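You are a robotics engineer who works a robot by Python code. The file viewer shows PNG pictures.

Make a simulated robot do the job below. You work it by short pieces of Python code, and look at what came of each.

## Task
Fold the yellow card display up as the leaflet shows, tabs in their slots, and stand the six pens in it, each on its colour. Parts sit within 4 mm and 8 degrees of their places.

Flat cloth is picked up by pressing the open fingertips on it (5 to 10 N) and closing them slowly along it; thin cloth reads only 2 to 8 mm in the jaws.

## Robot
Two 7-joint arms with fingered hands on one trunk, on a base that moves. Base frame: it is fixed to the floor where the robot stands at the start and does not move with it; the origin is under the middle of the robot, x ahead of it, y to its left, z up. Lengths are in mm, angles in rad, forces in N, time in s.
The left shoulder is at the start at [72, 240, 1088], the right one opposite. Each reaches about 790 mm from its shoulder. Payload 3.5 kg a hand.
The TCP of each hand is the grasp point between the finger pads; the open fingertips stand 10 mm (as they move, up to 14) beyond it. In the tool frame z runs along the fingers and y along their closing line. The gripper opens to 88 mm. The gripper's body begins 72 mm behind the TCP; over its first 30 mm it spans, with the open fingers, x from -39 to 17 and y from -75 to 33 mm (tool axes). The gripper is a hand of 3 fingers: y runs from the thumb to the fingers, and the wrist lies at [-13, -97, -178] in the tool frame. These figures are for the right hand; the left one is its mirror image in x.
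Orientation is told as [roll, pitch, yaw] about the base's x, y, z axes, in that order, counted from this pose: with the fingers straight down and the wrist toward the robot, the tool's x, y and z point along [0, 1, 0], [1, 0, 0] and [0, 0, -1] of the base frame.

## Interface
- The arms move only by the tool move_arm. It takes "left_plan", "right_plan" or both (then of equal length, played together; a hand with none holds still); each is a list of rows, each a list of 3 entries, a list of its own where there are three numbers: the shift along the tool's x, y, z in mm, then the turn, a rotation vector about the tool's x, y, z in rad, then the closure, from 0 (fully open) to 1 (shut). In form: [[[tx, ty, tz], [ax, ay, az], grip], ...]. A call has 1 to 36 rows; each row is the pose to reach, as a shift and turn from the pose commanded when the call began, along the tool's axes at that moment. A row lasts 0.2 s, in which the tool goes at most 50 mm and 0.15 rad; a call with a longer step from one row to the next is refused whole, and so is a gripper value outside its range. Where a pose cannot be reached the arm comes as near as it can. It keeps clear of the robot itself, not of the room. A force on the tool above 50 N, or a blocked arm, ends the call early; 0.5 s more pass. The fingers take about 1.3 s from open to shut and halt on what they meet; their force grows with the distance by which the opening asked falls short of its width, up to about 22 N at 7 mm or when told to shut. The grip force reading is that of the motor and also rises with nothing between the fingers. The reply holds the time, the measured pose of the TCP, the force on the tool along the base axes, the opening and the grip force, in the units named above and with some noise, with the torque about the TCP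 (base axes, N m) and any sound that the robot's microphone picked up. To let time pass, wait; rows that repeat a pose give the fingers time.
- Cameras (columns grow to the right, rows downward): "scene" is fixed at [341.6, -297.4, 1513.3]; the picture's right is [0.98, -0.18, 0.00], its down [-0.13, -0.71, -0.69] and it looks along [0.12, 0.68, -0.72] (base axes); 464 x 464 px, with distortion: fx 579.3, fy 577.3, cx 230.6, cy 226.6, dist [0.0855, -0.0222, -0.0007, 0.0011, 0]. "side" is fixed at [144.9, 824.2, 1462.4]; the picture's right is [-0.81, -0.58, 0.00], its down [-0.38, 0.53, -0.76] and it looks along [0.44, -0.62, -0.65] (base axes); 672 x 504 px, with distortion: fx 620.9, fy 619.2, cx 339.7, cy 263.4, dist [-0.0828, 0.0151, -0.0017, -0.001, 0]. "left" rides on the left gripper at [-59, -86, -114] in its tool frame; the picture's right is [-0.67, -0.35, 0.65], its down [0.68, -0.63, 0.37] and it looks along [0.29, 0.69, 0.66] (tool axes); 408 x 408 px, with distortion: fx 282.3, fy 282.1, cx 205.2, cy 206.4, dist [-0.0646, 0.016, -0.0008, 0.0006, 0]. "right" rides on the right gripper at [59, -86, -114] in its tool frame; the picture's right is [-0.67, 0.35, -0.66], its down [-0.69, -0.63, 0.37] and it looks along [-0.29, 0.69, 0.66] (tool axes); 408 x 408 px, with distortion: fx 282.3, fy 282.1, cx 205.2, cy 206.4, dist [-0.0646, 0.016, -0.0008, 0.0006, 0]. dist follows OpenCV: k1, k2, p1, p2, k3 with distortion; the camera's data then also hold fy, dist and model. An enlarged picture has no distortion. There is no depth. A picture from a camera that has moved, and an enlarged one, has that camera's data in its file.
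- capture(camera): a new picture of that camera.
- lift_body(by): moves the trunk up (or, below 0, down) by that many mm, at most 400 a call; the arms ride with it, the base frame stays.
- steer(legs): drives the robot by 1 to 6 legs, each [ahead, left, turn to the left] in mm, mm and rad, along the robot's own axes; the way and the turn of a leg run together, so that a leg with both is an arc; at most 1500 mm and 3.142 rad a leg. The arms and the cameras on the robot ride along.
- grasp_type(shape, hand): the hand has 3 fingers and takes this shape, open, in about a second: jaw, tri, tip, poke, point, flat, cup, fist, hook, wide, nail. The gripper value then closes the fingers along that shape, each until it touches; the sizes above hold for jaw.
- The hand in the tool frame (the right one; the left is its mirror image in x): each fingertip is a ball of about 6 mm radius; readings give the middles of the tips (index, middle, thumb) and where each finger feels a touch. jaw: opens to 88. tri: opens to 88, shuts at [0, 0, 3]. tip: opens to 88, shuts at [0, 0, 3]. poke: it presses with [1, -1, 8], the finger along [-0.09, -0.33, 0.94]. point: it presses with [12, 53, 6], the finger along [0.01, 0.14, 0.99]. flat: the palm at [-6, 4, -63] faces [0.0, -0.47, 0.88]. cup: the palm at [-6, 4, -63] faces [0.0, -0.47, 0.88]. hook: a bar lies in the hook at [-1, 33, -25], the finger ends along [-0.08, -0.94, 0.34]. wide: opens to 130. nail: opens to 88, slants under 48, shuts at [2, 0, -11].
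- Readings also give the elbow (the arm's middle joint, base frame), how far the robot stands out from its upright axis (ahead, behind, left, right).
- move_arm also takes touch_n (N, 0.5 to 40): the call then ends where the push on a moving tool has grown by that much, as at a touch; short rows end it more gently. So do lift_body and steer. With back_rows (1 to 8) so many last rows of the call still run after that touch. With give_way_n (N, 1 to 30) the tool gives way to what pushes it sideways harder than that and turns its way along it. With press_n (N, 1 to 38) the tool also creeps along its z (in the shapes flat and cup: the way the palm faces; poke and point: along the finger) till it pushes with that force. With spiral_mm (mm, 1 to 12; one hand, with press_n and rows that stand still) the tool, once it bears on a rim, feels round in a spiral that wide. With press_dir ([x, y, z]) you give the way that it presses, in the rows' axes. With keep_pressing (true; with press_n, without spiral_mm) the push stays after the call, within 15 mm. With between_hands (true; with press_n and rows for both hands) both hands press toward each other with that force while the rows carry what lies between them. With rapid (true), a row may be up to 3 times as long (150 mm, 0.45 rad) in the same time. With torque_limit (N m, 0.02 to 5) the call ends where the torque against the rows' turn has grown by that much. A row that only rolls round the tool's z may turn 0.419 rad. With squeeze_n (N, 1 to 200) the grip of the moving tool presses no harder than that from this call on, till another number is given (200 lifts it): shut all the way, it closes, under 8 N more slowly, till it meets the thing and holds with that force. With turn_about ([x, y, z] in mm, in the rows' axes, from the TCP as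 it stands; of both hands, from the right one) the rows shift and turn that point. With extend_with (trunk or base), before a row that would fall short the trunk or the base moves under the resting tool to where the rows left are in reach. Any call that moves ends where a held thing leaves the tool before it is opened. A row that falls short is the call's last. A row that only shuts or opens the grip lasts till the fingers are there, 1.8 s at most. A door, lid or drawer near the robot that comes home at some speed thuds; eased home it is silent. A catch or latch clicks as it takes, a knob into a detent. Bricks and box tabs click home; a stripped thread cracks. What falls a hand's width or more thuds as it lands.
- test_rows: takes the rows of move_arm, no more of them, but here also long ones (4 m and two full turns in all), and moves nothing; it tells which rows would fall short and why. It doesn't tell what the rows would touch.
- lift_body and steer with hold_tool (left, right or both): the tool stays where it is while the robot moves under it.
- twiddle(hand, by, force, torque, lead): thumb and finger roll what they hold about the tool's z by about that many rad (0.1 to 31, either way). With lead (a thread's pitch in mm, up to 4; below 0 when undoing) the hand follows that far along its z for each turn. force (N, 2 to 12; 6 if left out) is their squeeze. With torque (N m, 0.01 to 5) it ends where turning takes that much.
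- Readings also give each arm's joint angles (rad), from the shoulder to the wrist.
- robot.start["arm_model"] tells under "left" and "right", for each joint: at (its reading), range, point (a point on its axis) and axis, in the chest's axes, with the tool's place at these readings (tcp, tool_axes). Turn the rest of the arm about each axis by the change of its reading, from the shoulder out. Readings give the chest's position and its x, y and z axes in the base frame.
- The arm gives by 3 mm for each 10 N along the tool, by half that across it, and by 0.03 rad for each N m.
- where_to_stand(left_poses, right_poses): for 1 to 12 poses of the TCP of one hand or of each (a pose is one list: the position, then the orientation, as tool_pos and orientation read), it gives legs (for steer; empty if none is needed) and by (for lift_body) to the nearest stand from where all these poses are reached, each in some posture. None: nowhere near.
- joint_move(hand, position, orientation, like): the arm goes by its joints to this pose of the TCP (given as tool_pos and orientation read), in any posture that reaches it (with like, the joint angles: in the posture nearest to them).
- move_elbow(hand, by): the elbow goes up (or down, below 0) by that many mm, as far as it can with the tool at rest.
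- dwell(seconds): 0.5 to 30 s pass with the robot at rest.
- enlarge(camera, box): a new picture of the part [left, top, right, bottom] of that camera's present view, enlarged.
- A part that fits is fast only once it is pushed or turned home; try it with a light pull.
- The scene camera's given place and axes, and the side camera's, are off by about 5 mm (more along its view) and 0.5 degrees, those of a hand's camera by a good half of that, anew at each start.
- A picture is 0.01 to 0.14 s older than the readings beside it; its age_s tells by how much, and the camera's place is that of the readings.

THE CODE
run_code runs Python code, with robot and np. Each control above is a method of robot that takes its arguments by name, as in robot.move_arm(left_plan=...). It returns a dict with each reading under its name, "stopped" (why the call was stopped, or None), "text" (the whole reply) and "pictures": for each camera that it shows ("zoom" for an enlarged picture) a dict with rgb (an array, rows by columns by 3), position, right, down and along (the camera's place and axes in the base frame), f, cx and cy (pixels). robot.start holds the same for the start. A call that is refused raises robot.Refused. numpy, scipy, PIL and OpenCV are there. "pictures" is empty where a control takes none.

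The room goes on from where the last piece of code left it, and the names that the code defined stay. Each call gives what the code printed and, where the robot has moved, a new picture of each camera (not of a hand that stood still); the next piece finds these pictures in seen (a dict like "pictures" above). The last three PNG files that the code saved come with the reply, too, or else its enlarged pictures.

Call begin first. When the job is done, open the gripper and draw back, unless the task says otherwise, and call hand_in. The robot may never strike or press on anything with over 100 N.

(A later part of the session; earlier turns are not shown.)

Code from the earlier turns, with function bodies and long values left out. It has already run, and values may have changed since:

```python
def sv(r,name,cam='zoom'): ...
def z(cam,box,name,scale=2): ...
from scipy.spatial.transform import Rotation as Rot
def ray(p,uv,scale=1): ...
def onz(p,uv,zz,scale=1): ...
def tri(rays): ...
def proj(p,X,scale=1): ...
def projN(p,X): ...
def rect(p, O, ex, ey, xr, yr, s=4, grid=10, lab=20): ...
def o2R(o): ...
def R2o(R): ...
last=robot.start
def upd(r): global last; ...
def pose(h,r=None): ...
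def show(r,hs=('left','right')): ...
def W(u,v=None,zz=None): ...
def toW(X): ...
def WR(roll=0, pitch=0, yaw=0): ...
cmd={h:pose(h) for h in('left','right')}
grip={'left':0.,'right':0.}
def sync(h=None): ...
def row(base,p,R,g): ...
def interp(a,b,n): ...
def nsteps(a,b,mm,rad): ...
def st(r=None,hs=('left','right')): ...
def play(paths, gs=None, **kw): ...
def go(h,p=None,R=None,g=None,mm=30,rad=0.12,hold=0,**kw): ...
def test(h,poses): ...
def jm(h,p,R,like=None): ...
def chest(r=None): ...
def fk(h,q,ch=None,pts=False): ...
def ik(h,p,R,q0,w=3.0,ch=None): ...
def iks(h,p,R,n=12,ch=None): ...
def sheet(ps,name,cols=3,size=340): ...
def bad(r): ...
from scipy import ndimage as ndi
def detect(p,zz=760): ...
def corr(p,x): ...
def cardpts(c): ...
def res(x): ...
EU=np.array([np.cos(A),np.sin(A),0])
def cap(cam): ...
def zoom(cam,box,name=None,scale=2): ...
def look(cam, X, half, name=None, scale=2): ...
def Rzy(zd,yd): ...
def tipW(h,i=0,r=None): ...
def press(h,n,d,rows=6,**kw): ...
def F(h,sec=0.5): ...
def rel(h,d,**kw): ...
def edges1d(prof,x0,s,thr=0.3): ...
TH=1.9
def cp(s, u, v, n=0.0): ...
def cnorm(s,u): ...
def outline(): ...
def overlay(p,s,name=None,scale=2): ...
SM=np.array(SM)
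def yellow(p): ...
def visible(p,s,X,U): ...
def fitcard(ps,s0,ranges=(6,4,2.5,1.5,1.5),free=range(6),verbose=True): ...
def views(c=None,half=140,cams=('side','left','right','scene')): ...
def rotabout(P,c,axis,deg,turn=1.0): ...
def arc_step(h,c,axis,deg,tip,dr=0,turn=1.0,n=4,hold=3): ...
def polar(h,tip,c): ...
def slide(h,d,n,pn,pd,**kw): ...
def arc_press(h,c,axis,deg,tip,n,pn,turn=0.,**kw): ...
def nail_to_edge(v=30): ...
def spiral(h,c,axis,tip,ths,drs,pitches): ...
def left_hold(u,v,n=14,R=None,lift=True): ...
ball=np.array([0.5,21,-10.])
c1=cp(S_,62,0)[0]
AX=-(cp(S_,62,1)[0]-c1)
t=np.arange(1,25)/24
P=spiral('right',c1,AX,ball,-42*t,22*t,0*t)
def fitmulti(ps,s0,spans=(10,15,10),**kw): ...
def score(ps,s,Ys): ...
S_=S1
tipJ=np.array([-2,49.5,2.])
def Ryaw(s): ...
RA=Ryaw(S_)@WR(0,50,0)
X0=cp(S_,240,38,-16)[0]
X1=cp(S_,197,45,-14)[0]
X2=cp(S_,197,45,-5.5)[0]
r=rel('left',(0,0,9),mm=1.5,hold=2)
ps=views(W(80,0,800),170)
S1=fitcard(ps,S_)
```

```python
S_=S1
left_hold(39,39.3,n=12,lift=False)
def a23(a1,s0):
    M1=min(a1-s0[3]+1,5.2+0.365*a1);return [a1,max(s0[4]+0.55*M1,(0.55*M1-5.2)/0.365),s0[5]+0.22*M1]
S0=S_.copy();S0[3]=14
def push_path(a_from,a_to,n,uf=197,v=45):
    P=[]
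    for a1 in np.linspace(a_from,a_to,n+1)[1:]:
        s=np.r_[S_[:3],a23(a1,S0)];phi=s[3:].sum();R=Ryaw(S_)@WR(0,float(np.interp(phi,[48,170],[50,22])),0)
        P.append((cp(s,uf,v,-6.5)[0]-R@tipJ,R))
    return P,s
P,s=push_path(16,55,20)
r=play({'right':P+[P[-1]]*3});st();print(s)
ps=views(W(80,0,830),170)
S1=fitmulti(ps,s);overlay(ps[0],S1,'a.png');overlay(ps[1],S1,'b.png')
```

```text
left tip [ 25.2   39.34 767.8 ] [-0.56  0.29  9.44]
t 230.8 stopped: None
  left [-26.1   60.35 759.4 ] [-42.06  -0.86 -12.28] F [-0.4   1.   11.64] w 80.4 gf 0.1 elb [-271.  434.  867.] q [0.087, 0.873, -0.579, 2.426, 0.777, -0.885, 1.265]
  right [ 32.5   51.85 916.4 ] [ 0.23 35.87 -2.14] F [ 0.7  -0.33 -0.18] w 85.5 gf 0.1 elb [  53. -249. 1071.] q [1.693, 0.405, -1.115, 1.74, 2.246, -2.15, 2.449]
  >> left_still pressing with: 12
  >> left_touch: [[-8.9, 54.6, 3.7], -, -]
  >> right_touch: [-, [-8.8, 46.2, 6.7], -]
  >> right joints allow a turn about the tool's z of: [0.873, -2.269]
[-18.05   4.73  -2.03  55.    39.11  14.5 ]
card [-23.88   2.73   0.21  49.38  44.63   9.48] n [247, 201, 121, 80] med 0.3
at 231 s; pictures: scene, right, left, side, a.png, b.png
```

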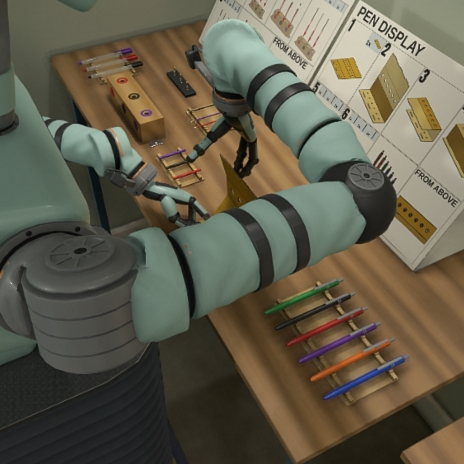

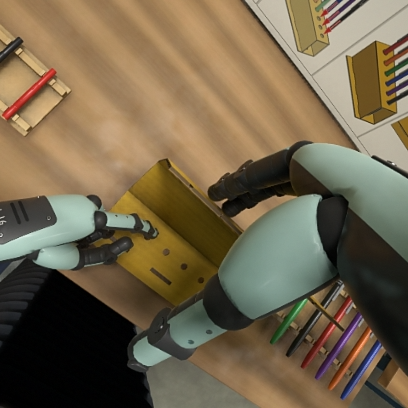

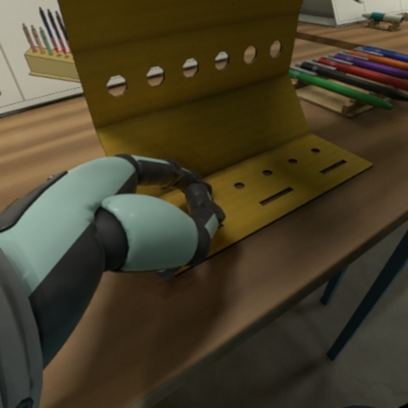

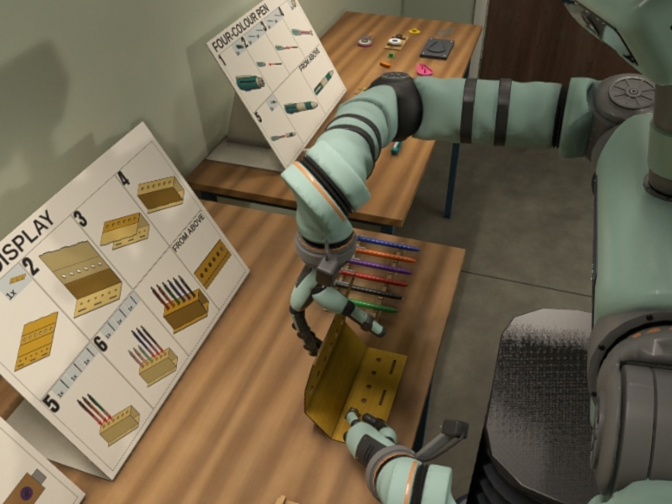

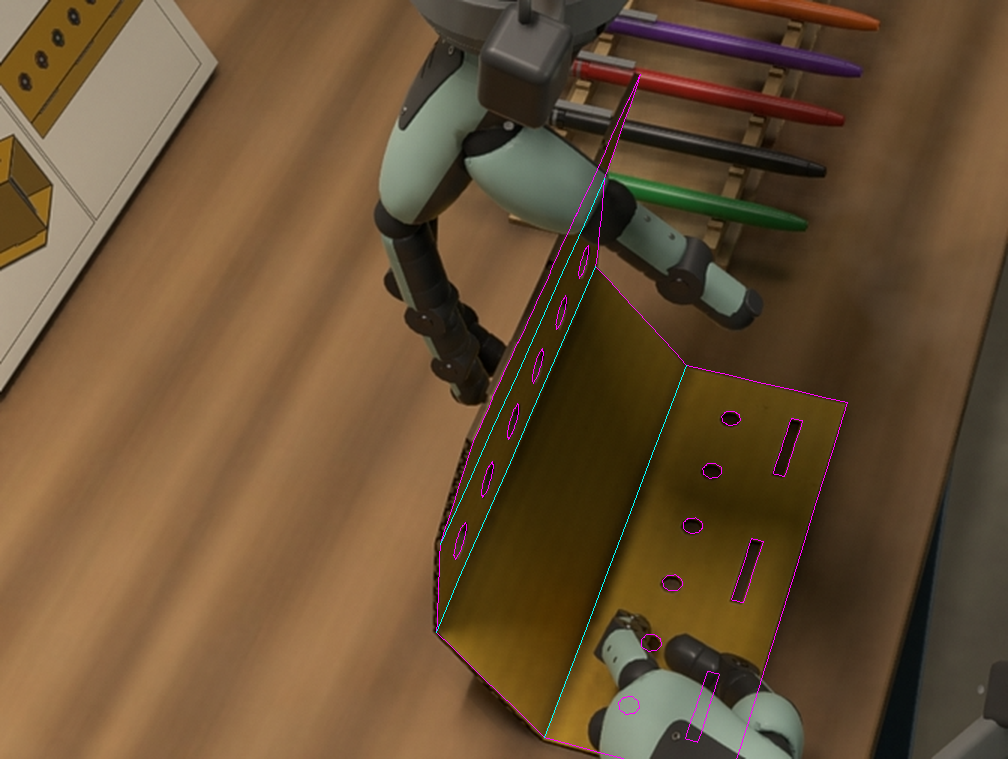

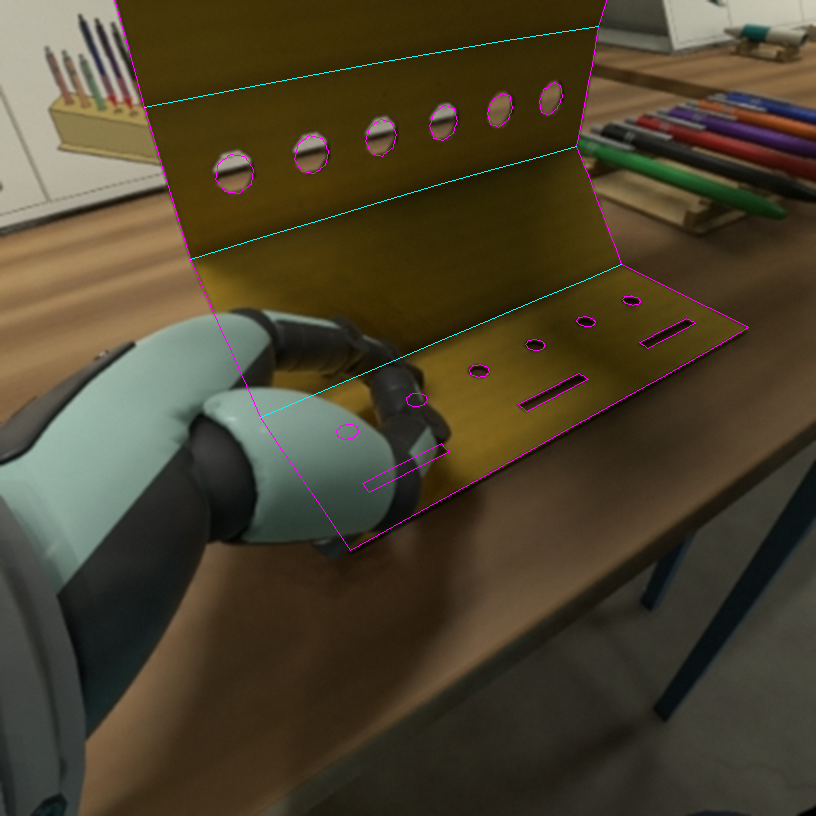

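```python
S_=S1
def flatcoord(s,X):
    us=np.arange(-10,240,0.5);P=cp(s,us,0);ev_=cp(s,0,1)[0]-cp(s,0,0)[0];v=(X-P[0])@ev_
    d=np.linalg.norm(X-v*ev_-P,axis=1);i=d.argmin();return np.array([us[i],v,(X-P[i])@cnorm(s,us[i])[0]])
print(flatcoord(S_,W(tipW('right',0))),flatcoord(S_,W(tipW('right',1))),flatcoord(S_,W(tipW('left'))))
uf,vf,nf=flatcoord(S_,cmd['right'][0]+cmd['right'][1]@tipJ);print(uf,vf,nf)
P=[]
for t in np.linspace(0,1,25)[1:]:
    s=S_+t*np.array([0,0,0,46,8,5]);R=Ryaw(S_)@WR(0,36-14*t,0);P.append((cp(s,uf,vf,nf)[0]-R@tipJ,R))
print(toW(P[-1][0]));print(test('right',P)['text'])
```

```text
[199.    52.51  -8.93] [198.5   38.35  -7.51] [46.5  38.27  6.28]
200.0 43.54926966330955 -7.394100354262768
[-83.24  48.07 880.  ]
every row is in reach
right fingertips at the last pose, as now bent (base frame): [[373.0, 393.0, 859.0], [377.0, 380.0, 858.0], [287.0, 360.0, 897.0]]
at 231 s; pictures: scene, side
```

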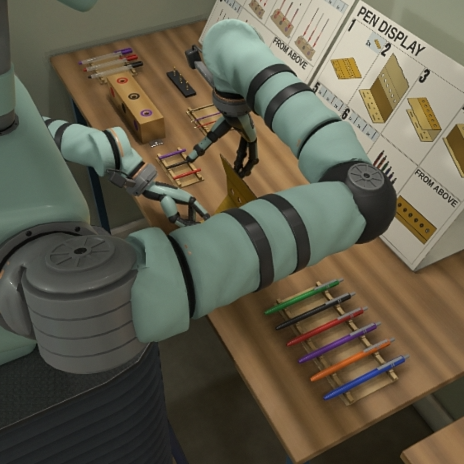

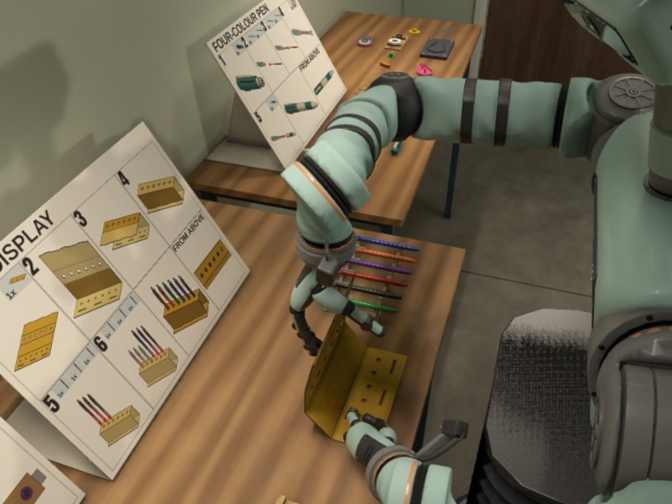

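```python
P=[]
for t in np.linspace(0,1,25)[1:]:
    s=S_+t*np.array([0,0,0,46,8,5]);R=Ryaw(S_)@WR(0,36-6*t,0);P.append((cp(s,uf,vf,nf)[0]-R@tipJ,R))
r=play({'right':P+[P[-1]]*3});st();print(s)
ps=views(W(30,0,830),150)
S1=fitmulti(ps,s);overlay(ps[0],S1,'a.png');overlay(ps[1],S1,'b.png');overlay(ps[2],S1,'c.png')
```

```text
t 236.3 stopped: None
  left [-26.32  60.32 758.5 ] [-42.06  -0.86 -12.28] F [-2.13  1.03 11.34] w 80.4 gf 0.0 elb [-273.  432.  872.] q [0.086, 0.869, -0.585, 2.416, 0.773, -0.876, 1.257]
  right [-80.44  49.73 884.4 ] [ 0.11 29.91  0.21] F [-0.23 -0.51  0.87] w 85.6 gf 0.0 elb [  48. -222. 1079.] q [1.728, 0.325, -1.257, 2.112, 2.121, -2.075, 2.824]
  >> left_still pressing with: 12
  >> left_touch: [[-8.2, 56.1, 3.1], -, -]
  >> right_touch: [-, [-7.3, 52.1, 9.9], -]
  >> right joints allow a turn about the tool's z of: [0.698, -2.793]
[-23.88   2.73   0.21  95.38  52.63  14.48]
card [-22.75   2.46   0.22 104.9   43.83  10.05] n [108, 145, 77, 49] med 0.26
at 236 s; pictures: scene, right, side, a.png, b.png, c.png
```

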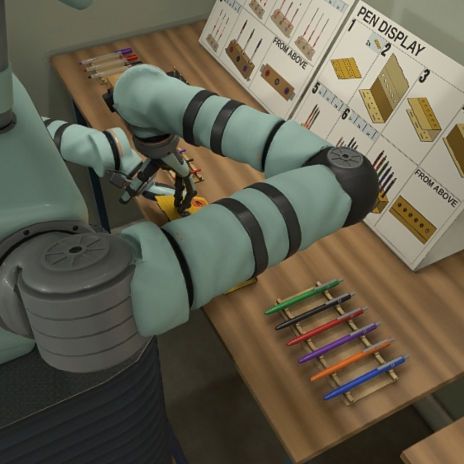

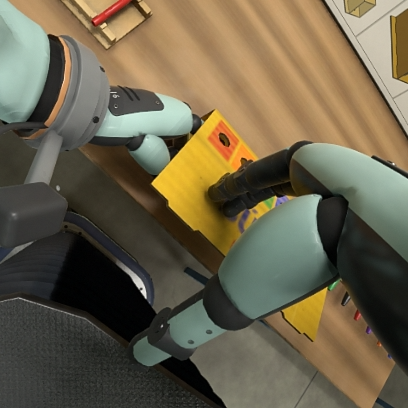

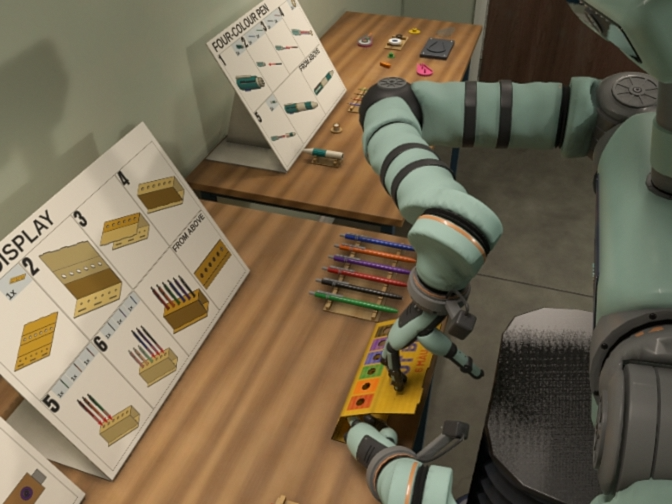

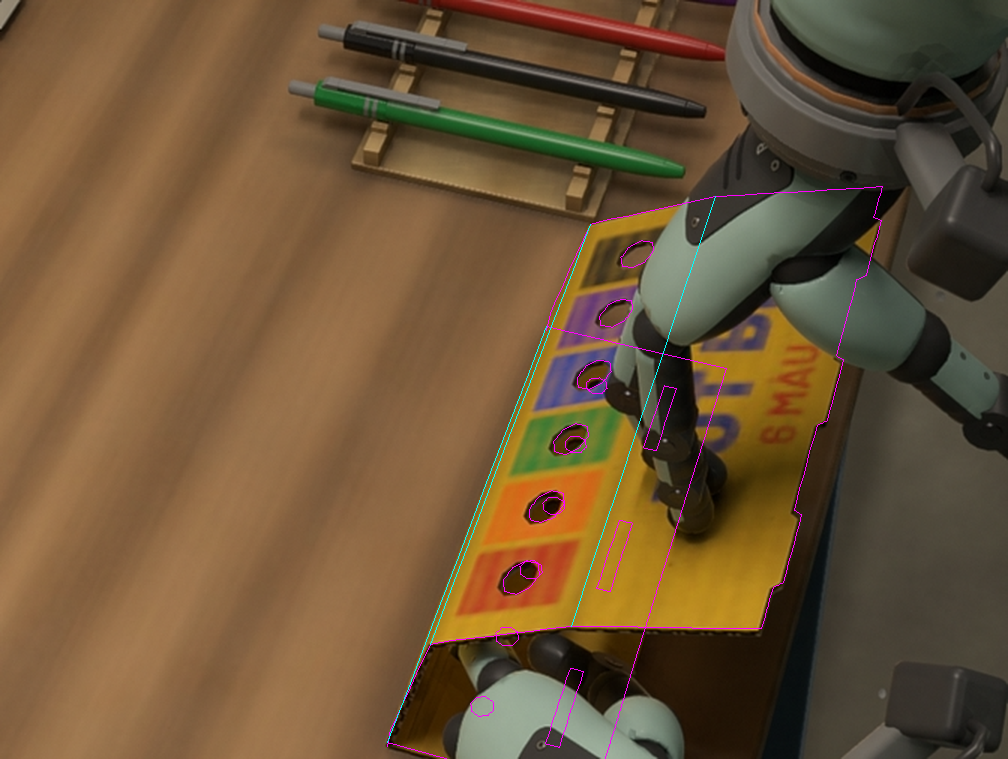

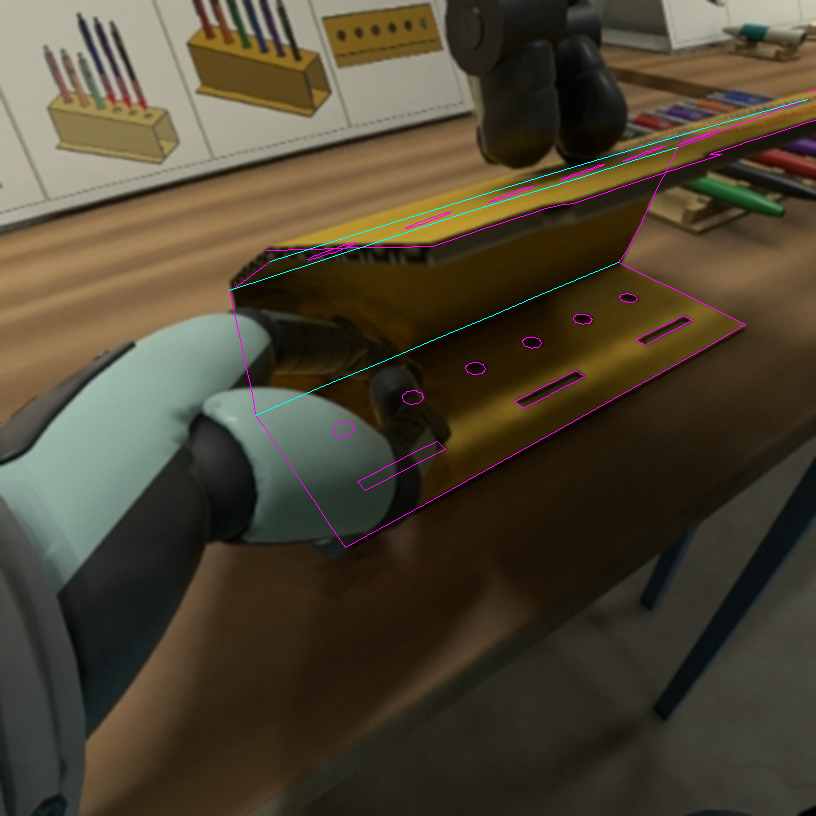

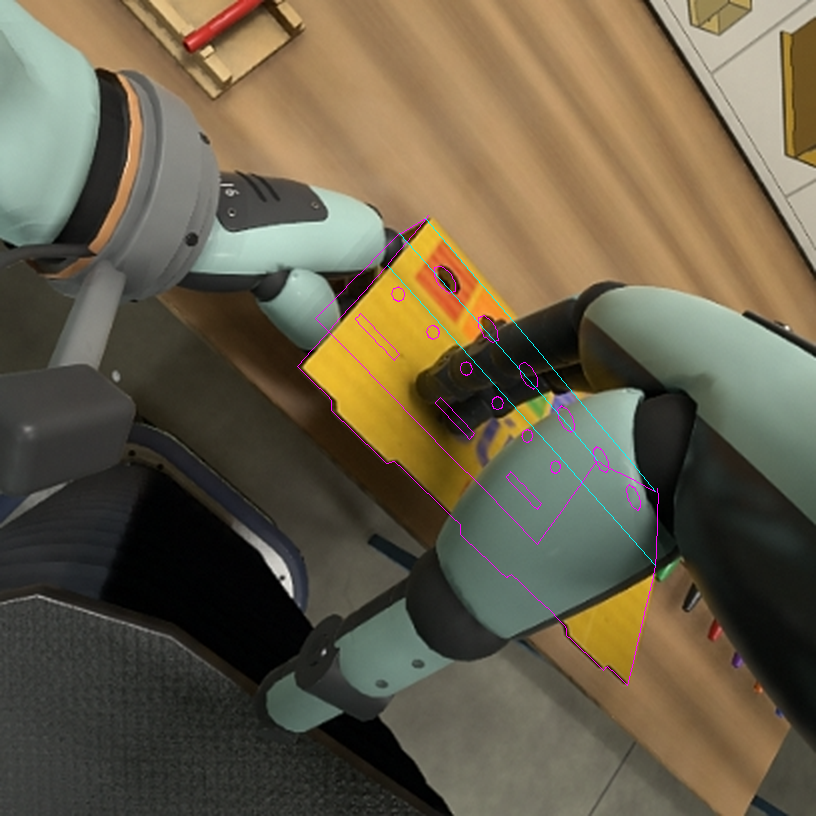

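```python
S_=S1
uf,vf,nf=flatcoord(S_,cmd['right'][0]+cmd['right'][1]@tipJ);print(uf,vf,nf)
P=[]
for t in np.linspace(0,1,21)[1:]:
    s=S_+t*np.array([0,0,0,-50,-20,-2]);R=Ryaw(S_)@WR(0,30+5*t,0);P.append((cp(s,uf,vf,nf-6*t)[0]-R@tipJ,R))
r=play({'right':P+[P[-1]]*3});st();print(s)
ps=views(W(30,0,830),150)
S1=fitmulti(ps,[*S_[:3],72,25,9]);overlay(ps[0],S1,'a.png');overlay(ps[1],S1,'b.png')
```

```text
193.5 43.828891153003546 -10.136210094628204
t 241.4 stopped: None
  left [-26.03  60.22 758.5 ] [-42.06  -0.97 -12.28] F [-1.88  0.56 11.66] w 0.0 gf 0.0 elb [-270.  436.  866.] q [0.087, 0.873, -0.581, 2.424, 0.775, -0.883, 1.262]
  right [ 58.37  49.65 909.6 ] [ 0.29 34.78  0.56] F [-0.    0.33  0.05] w 85.5 gf 0.0 elb [  51. -248. 1059.] q [1.655, 0.386, -1.079, 1.658, 2.199, -2.194, 2.34]
  >> left_still pressing with: 12
  >> left_touch: [[-9.1, 57.3, 2.8], -, -]
  >> right joints allow a turn about the tool's z of: [0.873, -2.269]
[-22.75   2.46   0.22  54.9   23.83   8.05]
card [-22.93   2.22   0.24  67.26  30.43   9.41] n [195, 197, 151, 86] med 0.36
at 241 s; pictures: scene, right, left, side, a.png, b.png
```

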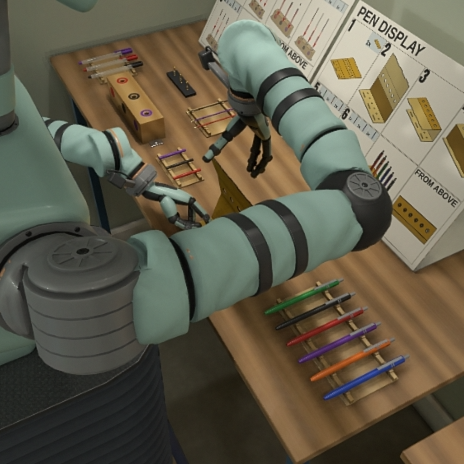

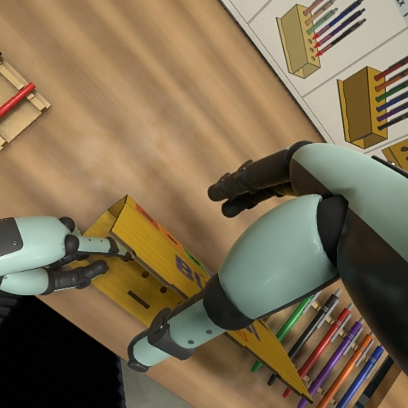

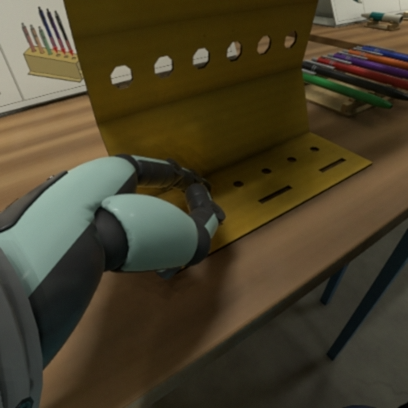

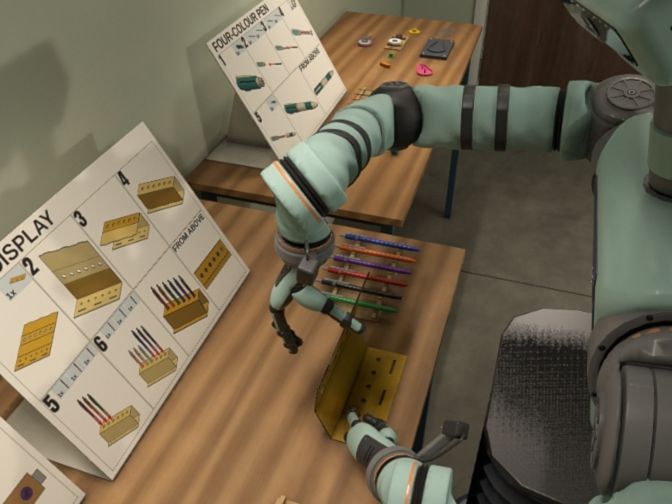

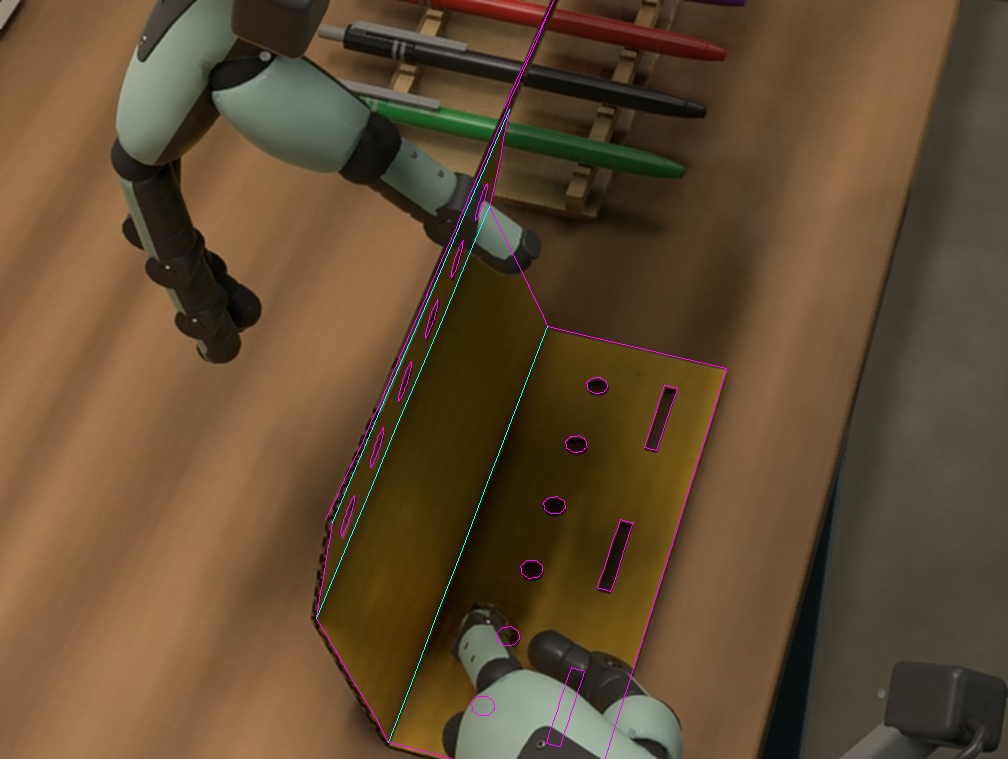

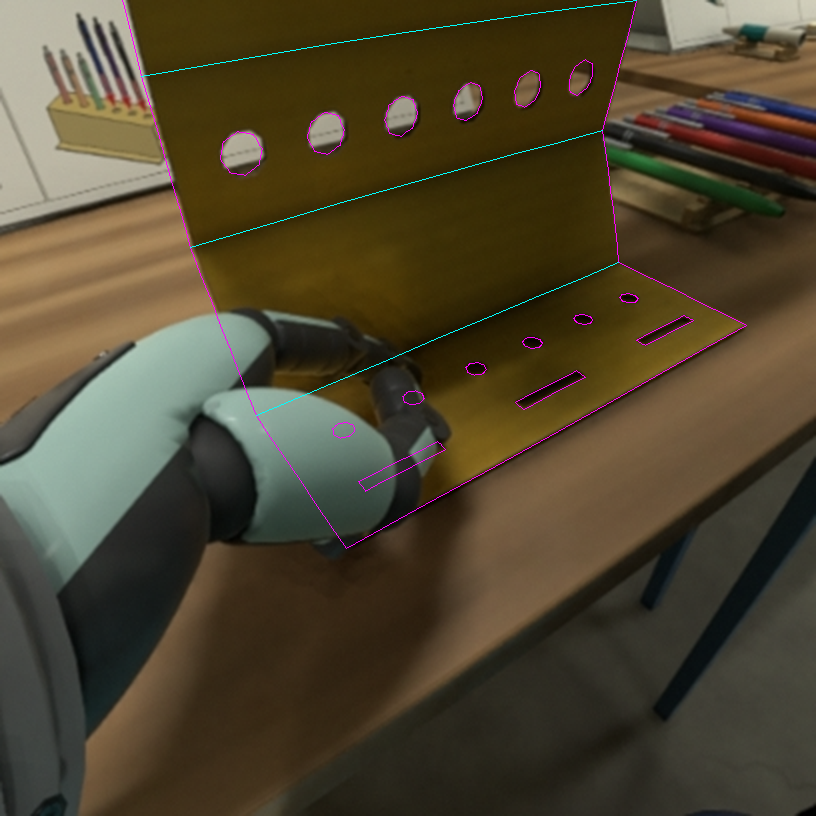

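```python
Srest=S1.copy()
Pin=P[::-1][1:]+[(cp(S_,uf,vf,nf)[0]-Ryaw(S_)@WR(0,30,0)@tipJ,Ryaw(S_)@WR(0,30,0))];Pout=P
r=play({'right':Pin+[Pin[-1]]*3})
ps=views(W(30,0,830),150);S1=fitcard(ps,S_)
for i in range(3): print(F('right',10))
ps=views(W(30,0,830),150);S1=fitcard(ps,S1)
r=play({'right':Pout+[Pout[-1]]*3})
ps=views(W(30,0,830),150)
S1=fitmulti(ps,[*S_[:3],75,30,9]);overlay(ps[0],S1,'a.png')
```

```text
card [-21.67   2.37   0.29 110.98  36.06   9.83] n [110, 134, 73, 49] med 0.28
[ 0.22 -0.07  0.51]
[ 0.17 -0.    0.43]
[0.2  0.01 0.4 ]
card [-21.82   2.49   0.33 111.05  35.16   9.61] n [109, 131, 69, 49] med 0.3
card [-22.56   2.3    0.38  85.89  30.33   9.26] n [212, 202, 85, 82] med 0.35
at 281 s; pictures: scene, left, side, a.png
```

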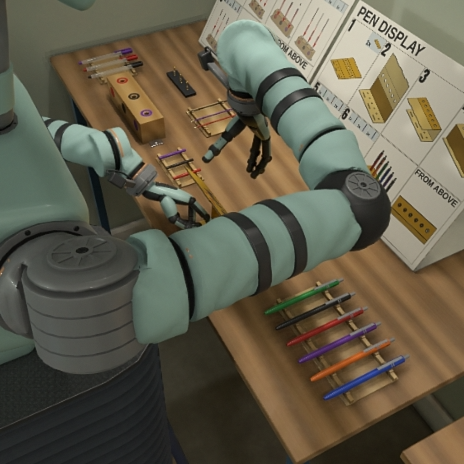

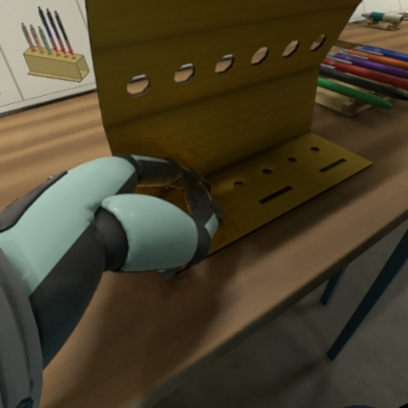

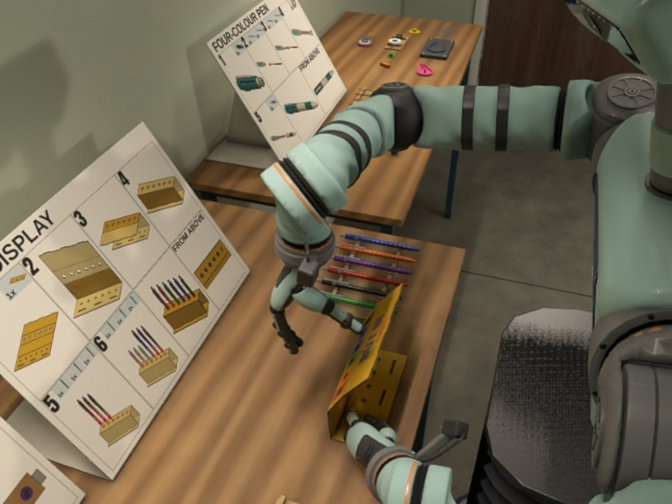

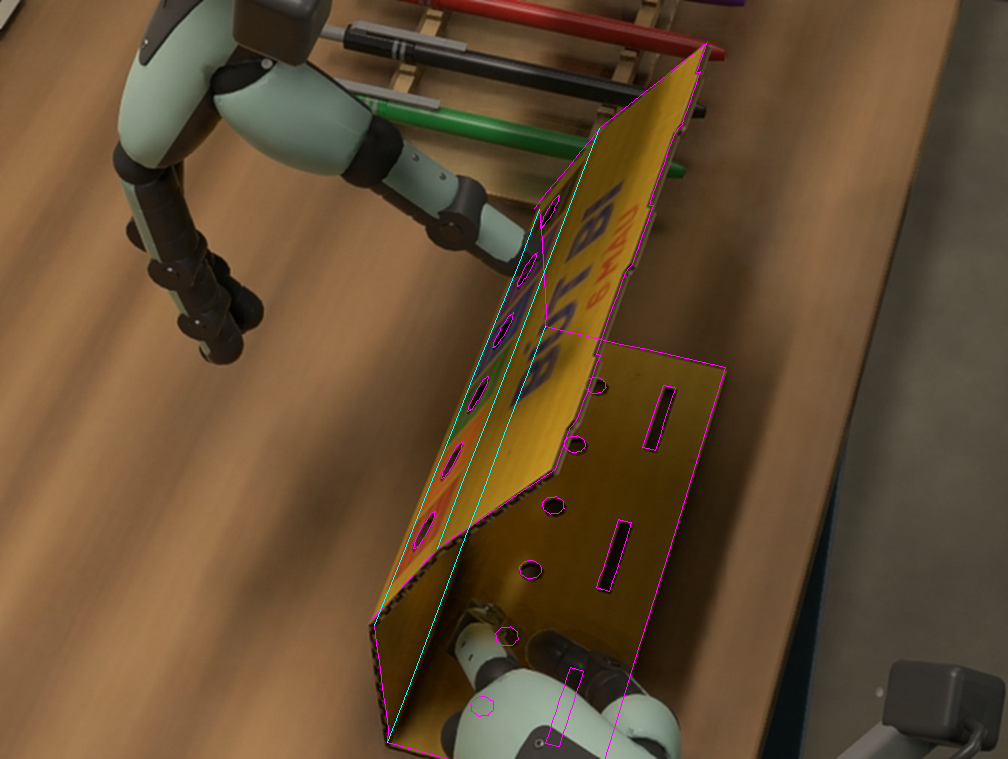

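```python
S_=S1.copy()
r=rel('right',(20,0,45),mm=15)
r=go('right',W(90,-120,970),WR(0,20,20),mm=25)
sync('left');r=rel('left',(-1,0,6),mm=1.5,hold=1)
r=rel('left',(-8,65,25),mm=8,hold=1)
r=rel('left',(30,10,50),mm=15,hold=1)
r=upd(robot.steer(legs=[[-100,0,0]]));sync();st()
ps=views(W(30,0,830),150,cams=('side','scene','left'))
S1=fitcard(ps,S_);overlay(ps[0],S1,'a.png');overlay(ps[1],S1,'b.png')
```

```text
t 290.9 stopped: None
  left [-101.62  134.66  833.3 ] [-41.83   0.4  -12.22] F [-0.25 -0.45  0.8 ] w 80.6 gf 0.0 elb [-348.  507.  995.] q [0.093, 1.34, -0.316, 2.513, 1.145, -0.675, 1.274]
  right [  -8.22 -120.02  968.9 ] [-0.06 19.71 19.92] F [ 0.36 -0.85 -0.2 ] w 85.9 gf 0.0 elb [ -82. -404. 1057.] q [1.443, 0.878, -0.749, 2.101, 2.211, -2.304, 1.909]
card [-28.46   8.77  -0.08  85.08  31.22   9.03] n [239, 286, 230] med 0.3
at 291 s; pictures: scene, right, left, side, a.png, b.png
```

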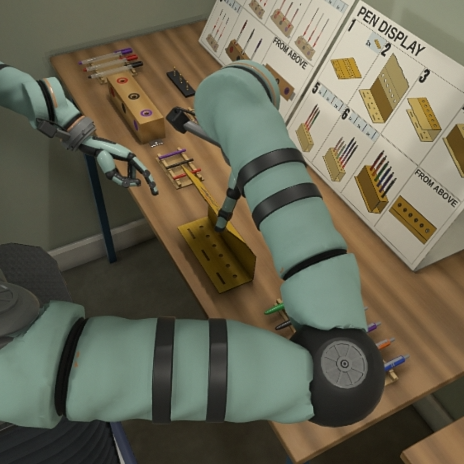

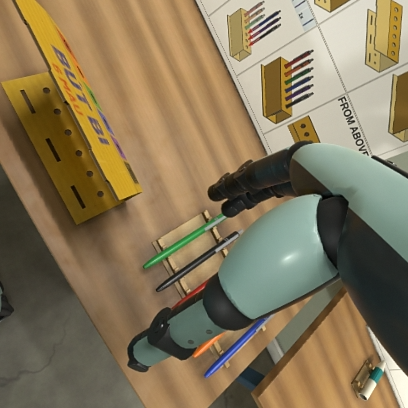

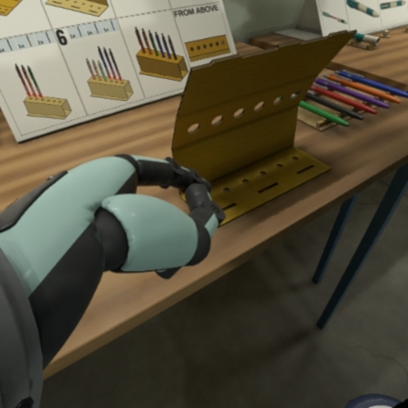

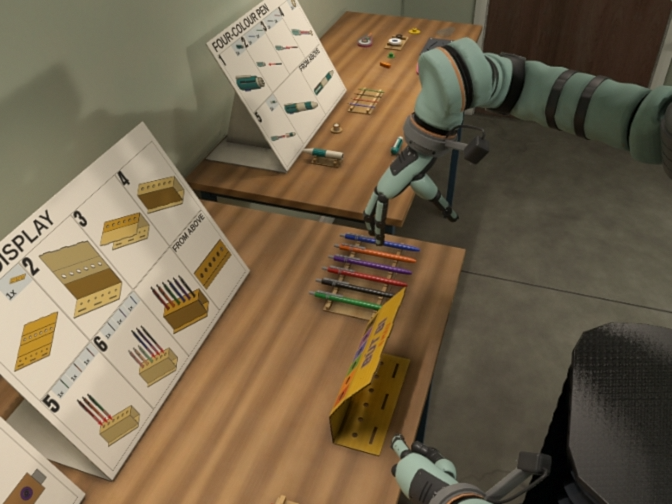

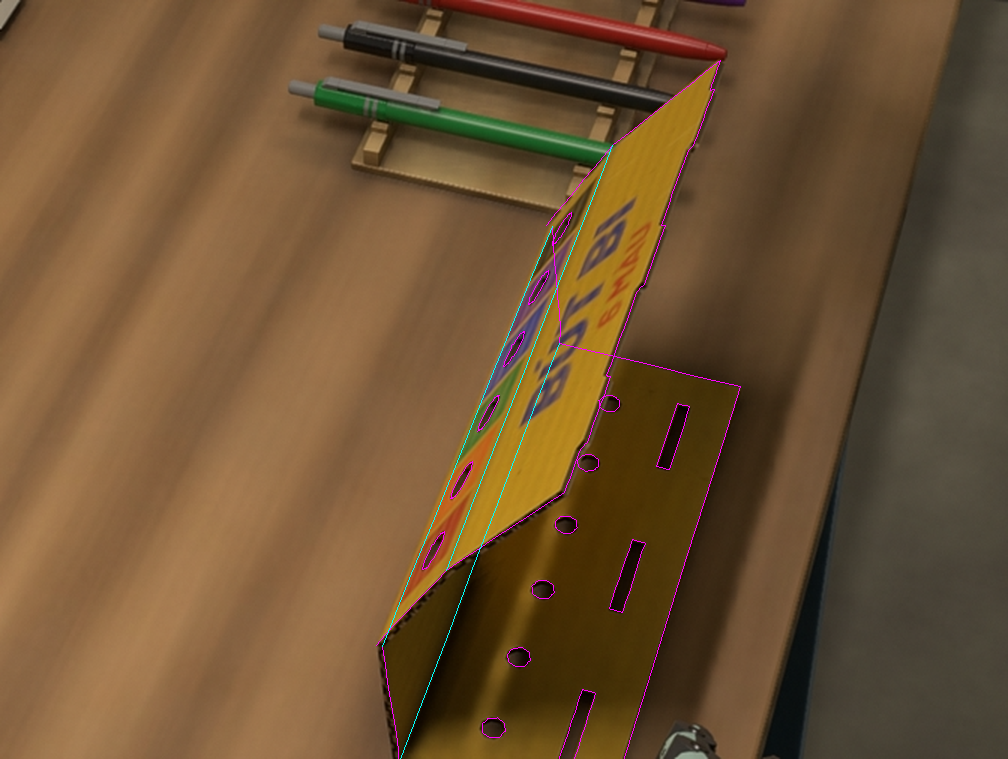

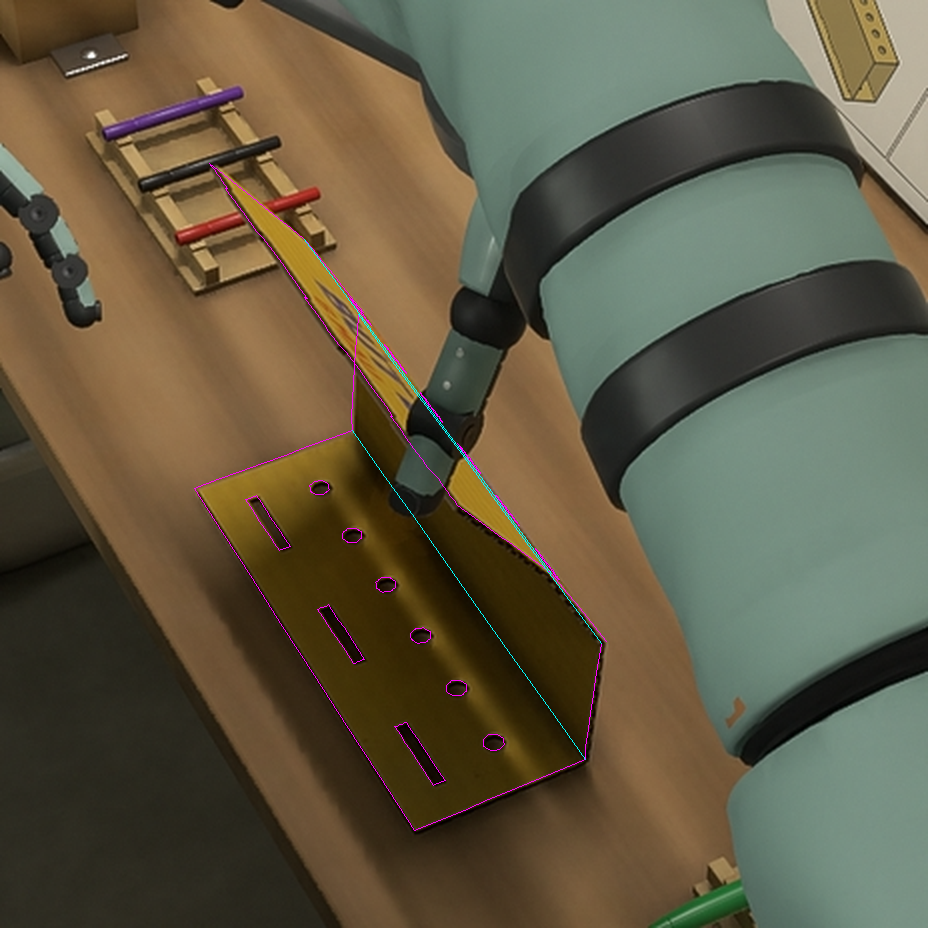

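```python
S_=S1.copy()
RL=WR(-45,0,-12);tp=np.array(last['left_fingertips'][0])
X=cp(S_,42,0)[0]
r=go('left',cp(S_,30,110)[0]+[0,0,35]-RL@tp,RL,mm=15)
r=go('left',X+[0,0,18]-RL@tp,RL,mm=10,hold=2);print(tipW('left'),toW(X))
tp=np.array(last['left_fingertips'][0])
r=go('left',X+[0,0,2]-RL@tp,RL,mm=1.5,touch_n=2);print(tipW('left'),r.get('left_touch'))
r=slide('left',(45,-6,0),18,3,(0,0,-1));st(hs=['left']);print(tipW('left'))
r=rel('left',(0,0,9),mm=1.5,hold=2)
ps=views(W(50,0,820),150,cams=('side','scene','left'))
S1=fitcard(ps,S_+[tipW('left')[0]-toW(X)[0],tipW('left')[1]-toW(X)[1],0,0,0,0],ranges=(10,6,4,2.5,1.5,1.5));overlay(ps[0],S1,'a.png');overlay(ps[1],S1,'b.png')
```

```text
[ 13.41   9.49 780.31] [ 13.54   8.71 761.25]
[ 10.55   9.32 768.03] [[-8.7, 54.2, 4.8], None, None]
t 302.5 stopped: None
  left [  5.36  22.54 760.6 ] [-44.69  -0.29 -12.05] F [-0.47 -0.48  1.4 ] w 0.0 gf 0.1 elb [-245.  395.  862.] q [0.532, 0.764, -0.679, 2.03, 1.004, -0.846, 1.234]
  >> left_touch: [[-7.7, 55.2, 3.9], -, -]
  >> left joints allow a turn about the tool's z of: [0.349, -1.222]
[ 54.09   3.35 768.24]
card [14.93  2.82 -0.51 85.57 29.75  9.58] n [214, 158, 194] med 0.29
at 304 s; pictures: scene, left, side, a.png, b.png
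```

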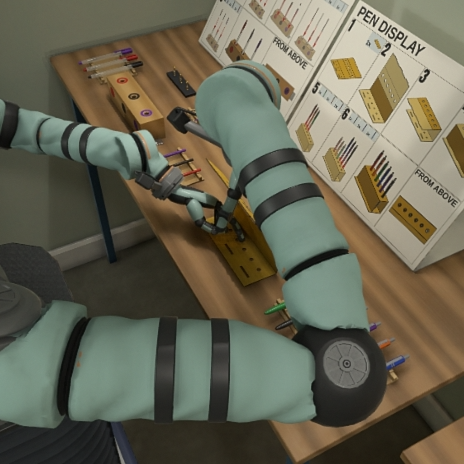

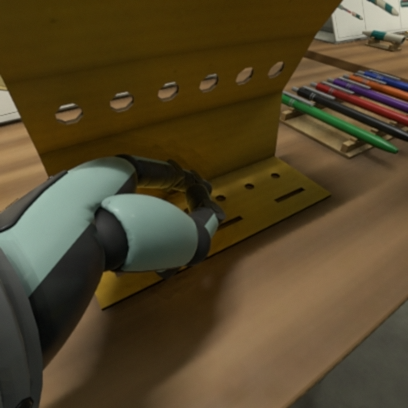

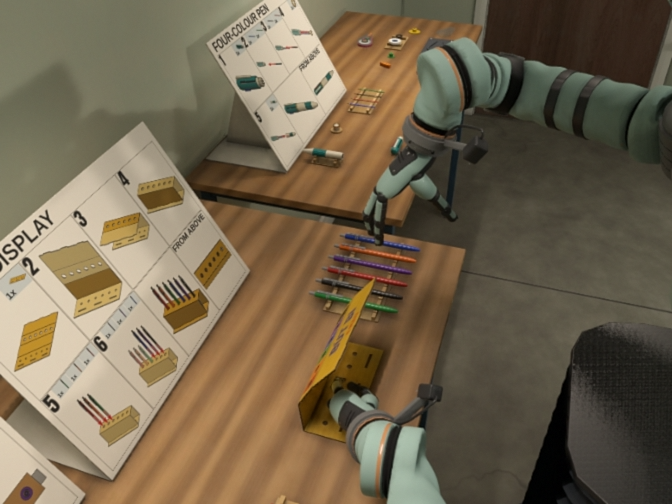

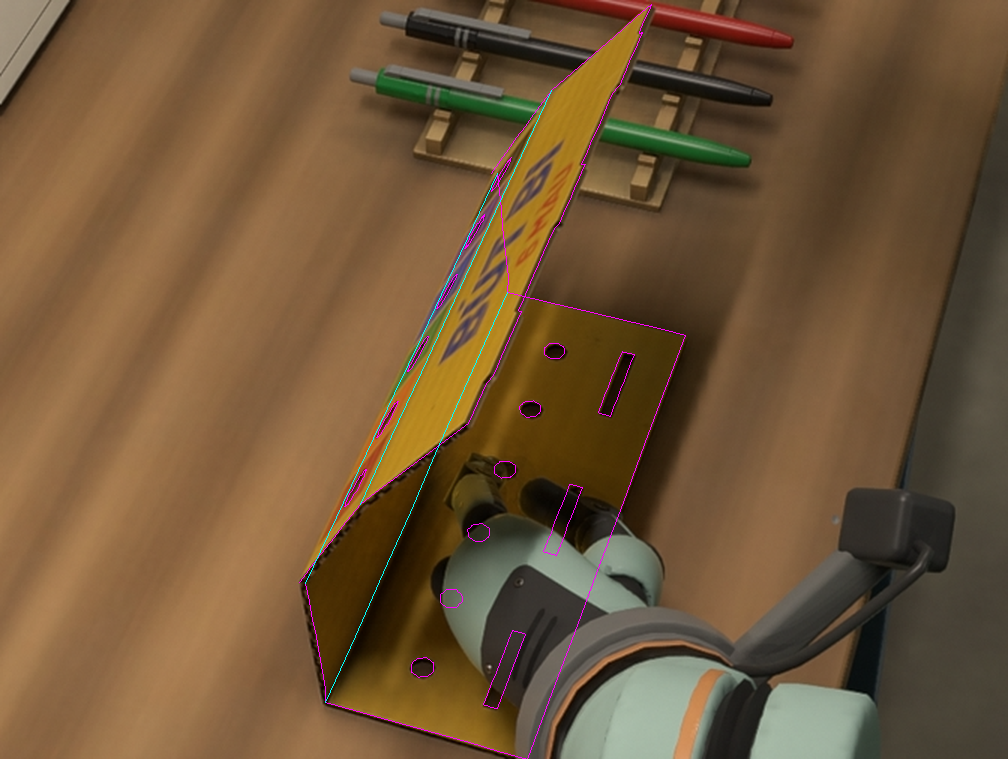

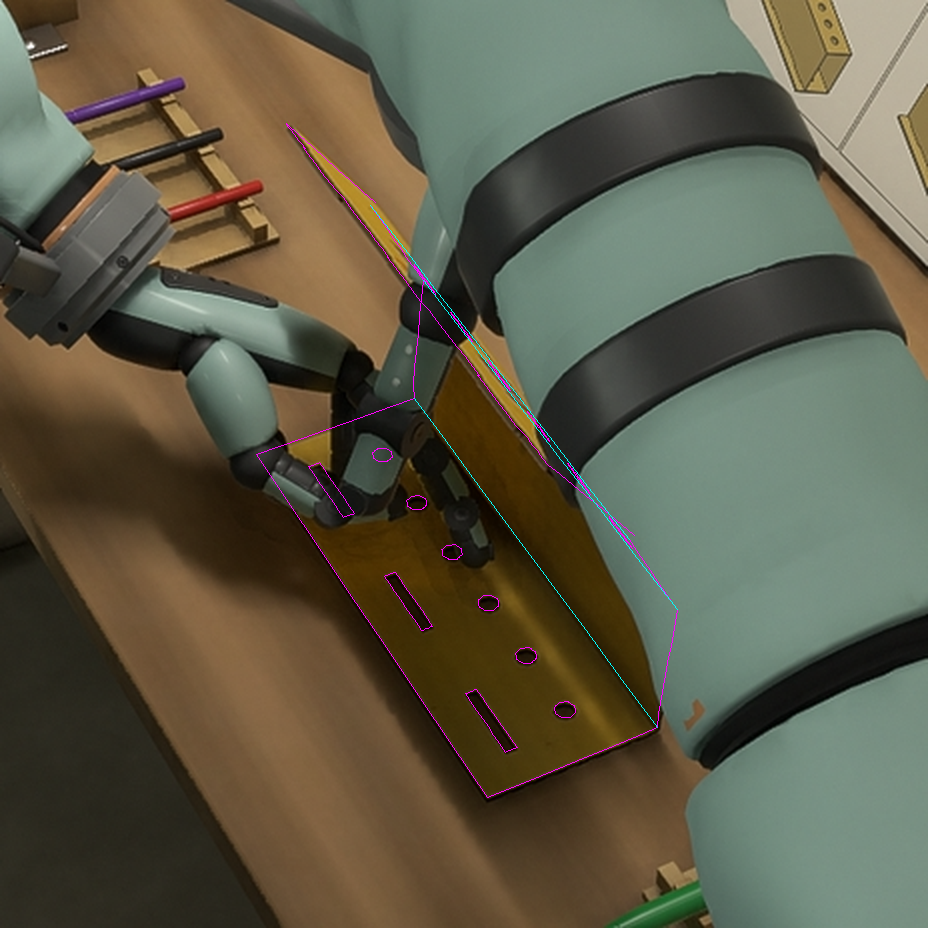

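```python
S_=S1.copy()
r=rel('left',(0,70,8),mm=10)
RL=Ryaw(S_)@WR(-45,0,-35)
tp=np.array(last['left_fingertips'][0])
r=go('left',cp(S_,46,74)[0]+[0,0,20]-RL@tp,RL,mm=10,rad=0.08,hold=1)
left_hold(47,72,n=10,lift=False)
r=upd(robot.grasp_type(shape='point',hand='right'));sync('right');tipP=np.array(r['right_fingertips'][0]);print(r['right_fingertips'])
def RP(t,i=10):
    t,i=np.radians([t,i]);return Ryaw(S_)@Rzy((np.sin(t)*np.cos(i),np.sin(i),-np.cos(t)*np.cos(i)),(0,1,0))
ps=views(W(50,0,820),150,cams=('side','scene','left'))
S_=fitcard(ps,S_)
E=cp(S_,222.3,60)[0]
for t,X in((-10,E+[0,0,40]),(30,cp(S_,0,60)[0]-30*EU+[0,0,8]),(55,cp(S_,30,60)[0]+[0,0,10])):
    q,e=ik('right',X-RP(t)@tipP,RP(t),np.array(last['right_joint angles']));P=fk('right',q,pts=True)[2];print(q,e,toW(P[3]),toW(P[5]))
r=go('right',W(20,-60,1000),RP(-10),mm=25)
r=go('right',E+[0,0,35]-RP(-10)@tipP,RP(-10),mm=20,hold=2);st()
look('side',W(40,40,850),130,'a.png')
```

```text
left tip [ 65.39  71.91 767.6 ] [-0.87  0.97  8.9 ]
[[11.1, 51.9, 1.0], [-8.1, -6.5, -44.3], [15.2, 27.3, -20.8]]
card [15.51  1.58 -0.44 84.96 30.75  8.48] n [265, 211, 229] med 0.29
[ 1.18  0.37 -0.43  1.59  2.03 -1.88  0.22] 0.02697613956058623 [ -85.65 -296.2   937.89] [  78.53 -116.51 1090.61]
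[ 1.08  0.73 -1.24  2.03  0.76 -0.79  0.12] 0.0025980084440158555 [-120.42 -397.31  936.94] [ -69.95 -115.6   911.22]
[ 1.19  0.73 -1.45  1.93  0.02 -0.7   0.47] 0.01304373860987631 [-104.23 -388.56  956.94] [ -64.83 -115.42  876.85]
t 319.8 stopped: None
  left [ 27.26 109.51 758.4 ] [-45.21  -1.09 -35.54] F [-0.12 -0.49 10.39] w 0.1 gf 0.1 elb [-217.  431.  920.] q [0.682, 0.963, -0.696, 1.681, 2.117, -0.937, 0.161]
  right [ 37.74  12.16 932.1 ] [10.03 -9.91 87.76] F [ 0.57  0.73 -0.33] w 0.0 gf 0.0 elb [-103. -253.  909.] q [1.11, 0.192, -0.236, 1.611, 1.988, -2.157, 0.323]
  >> left_still pressing with: 10
  >> left_touch: [[-8.6, 57.1, 3.2], -, -]
  >> right joints allow a turn about the tool's z of: [2.793, -1.047]
at 320 s; pictures: scene, right, left, side, a.png
```

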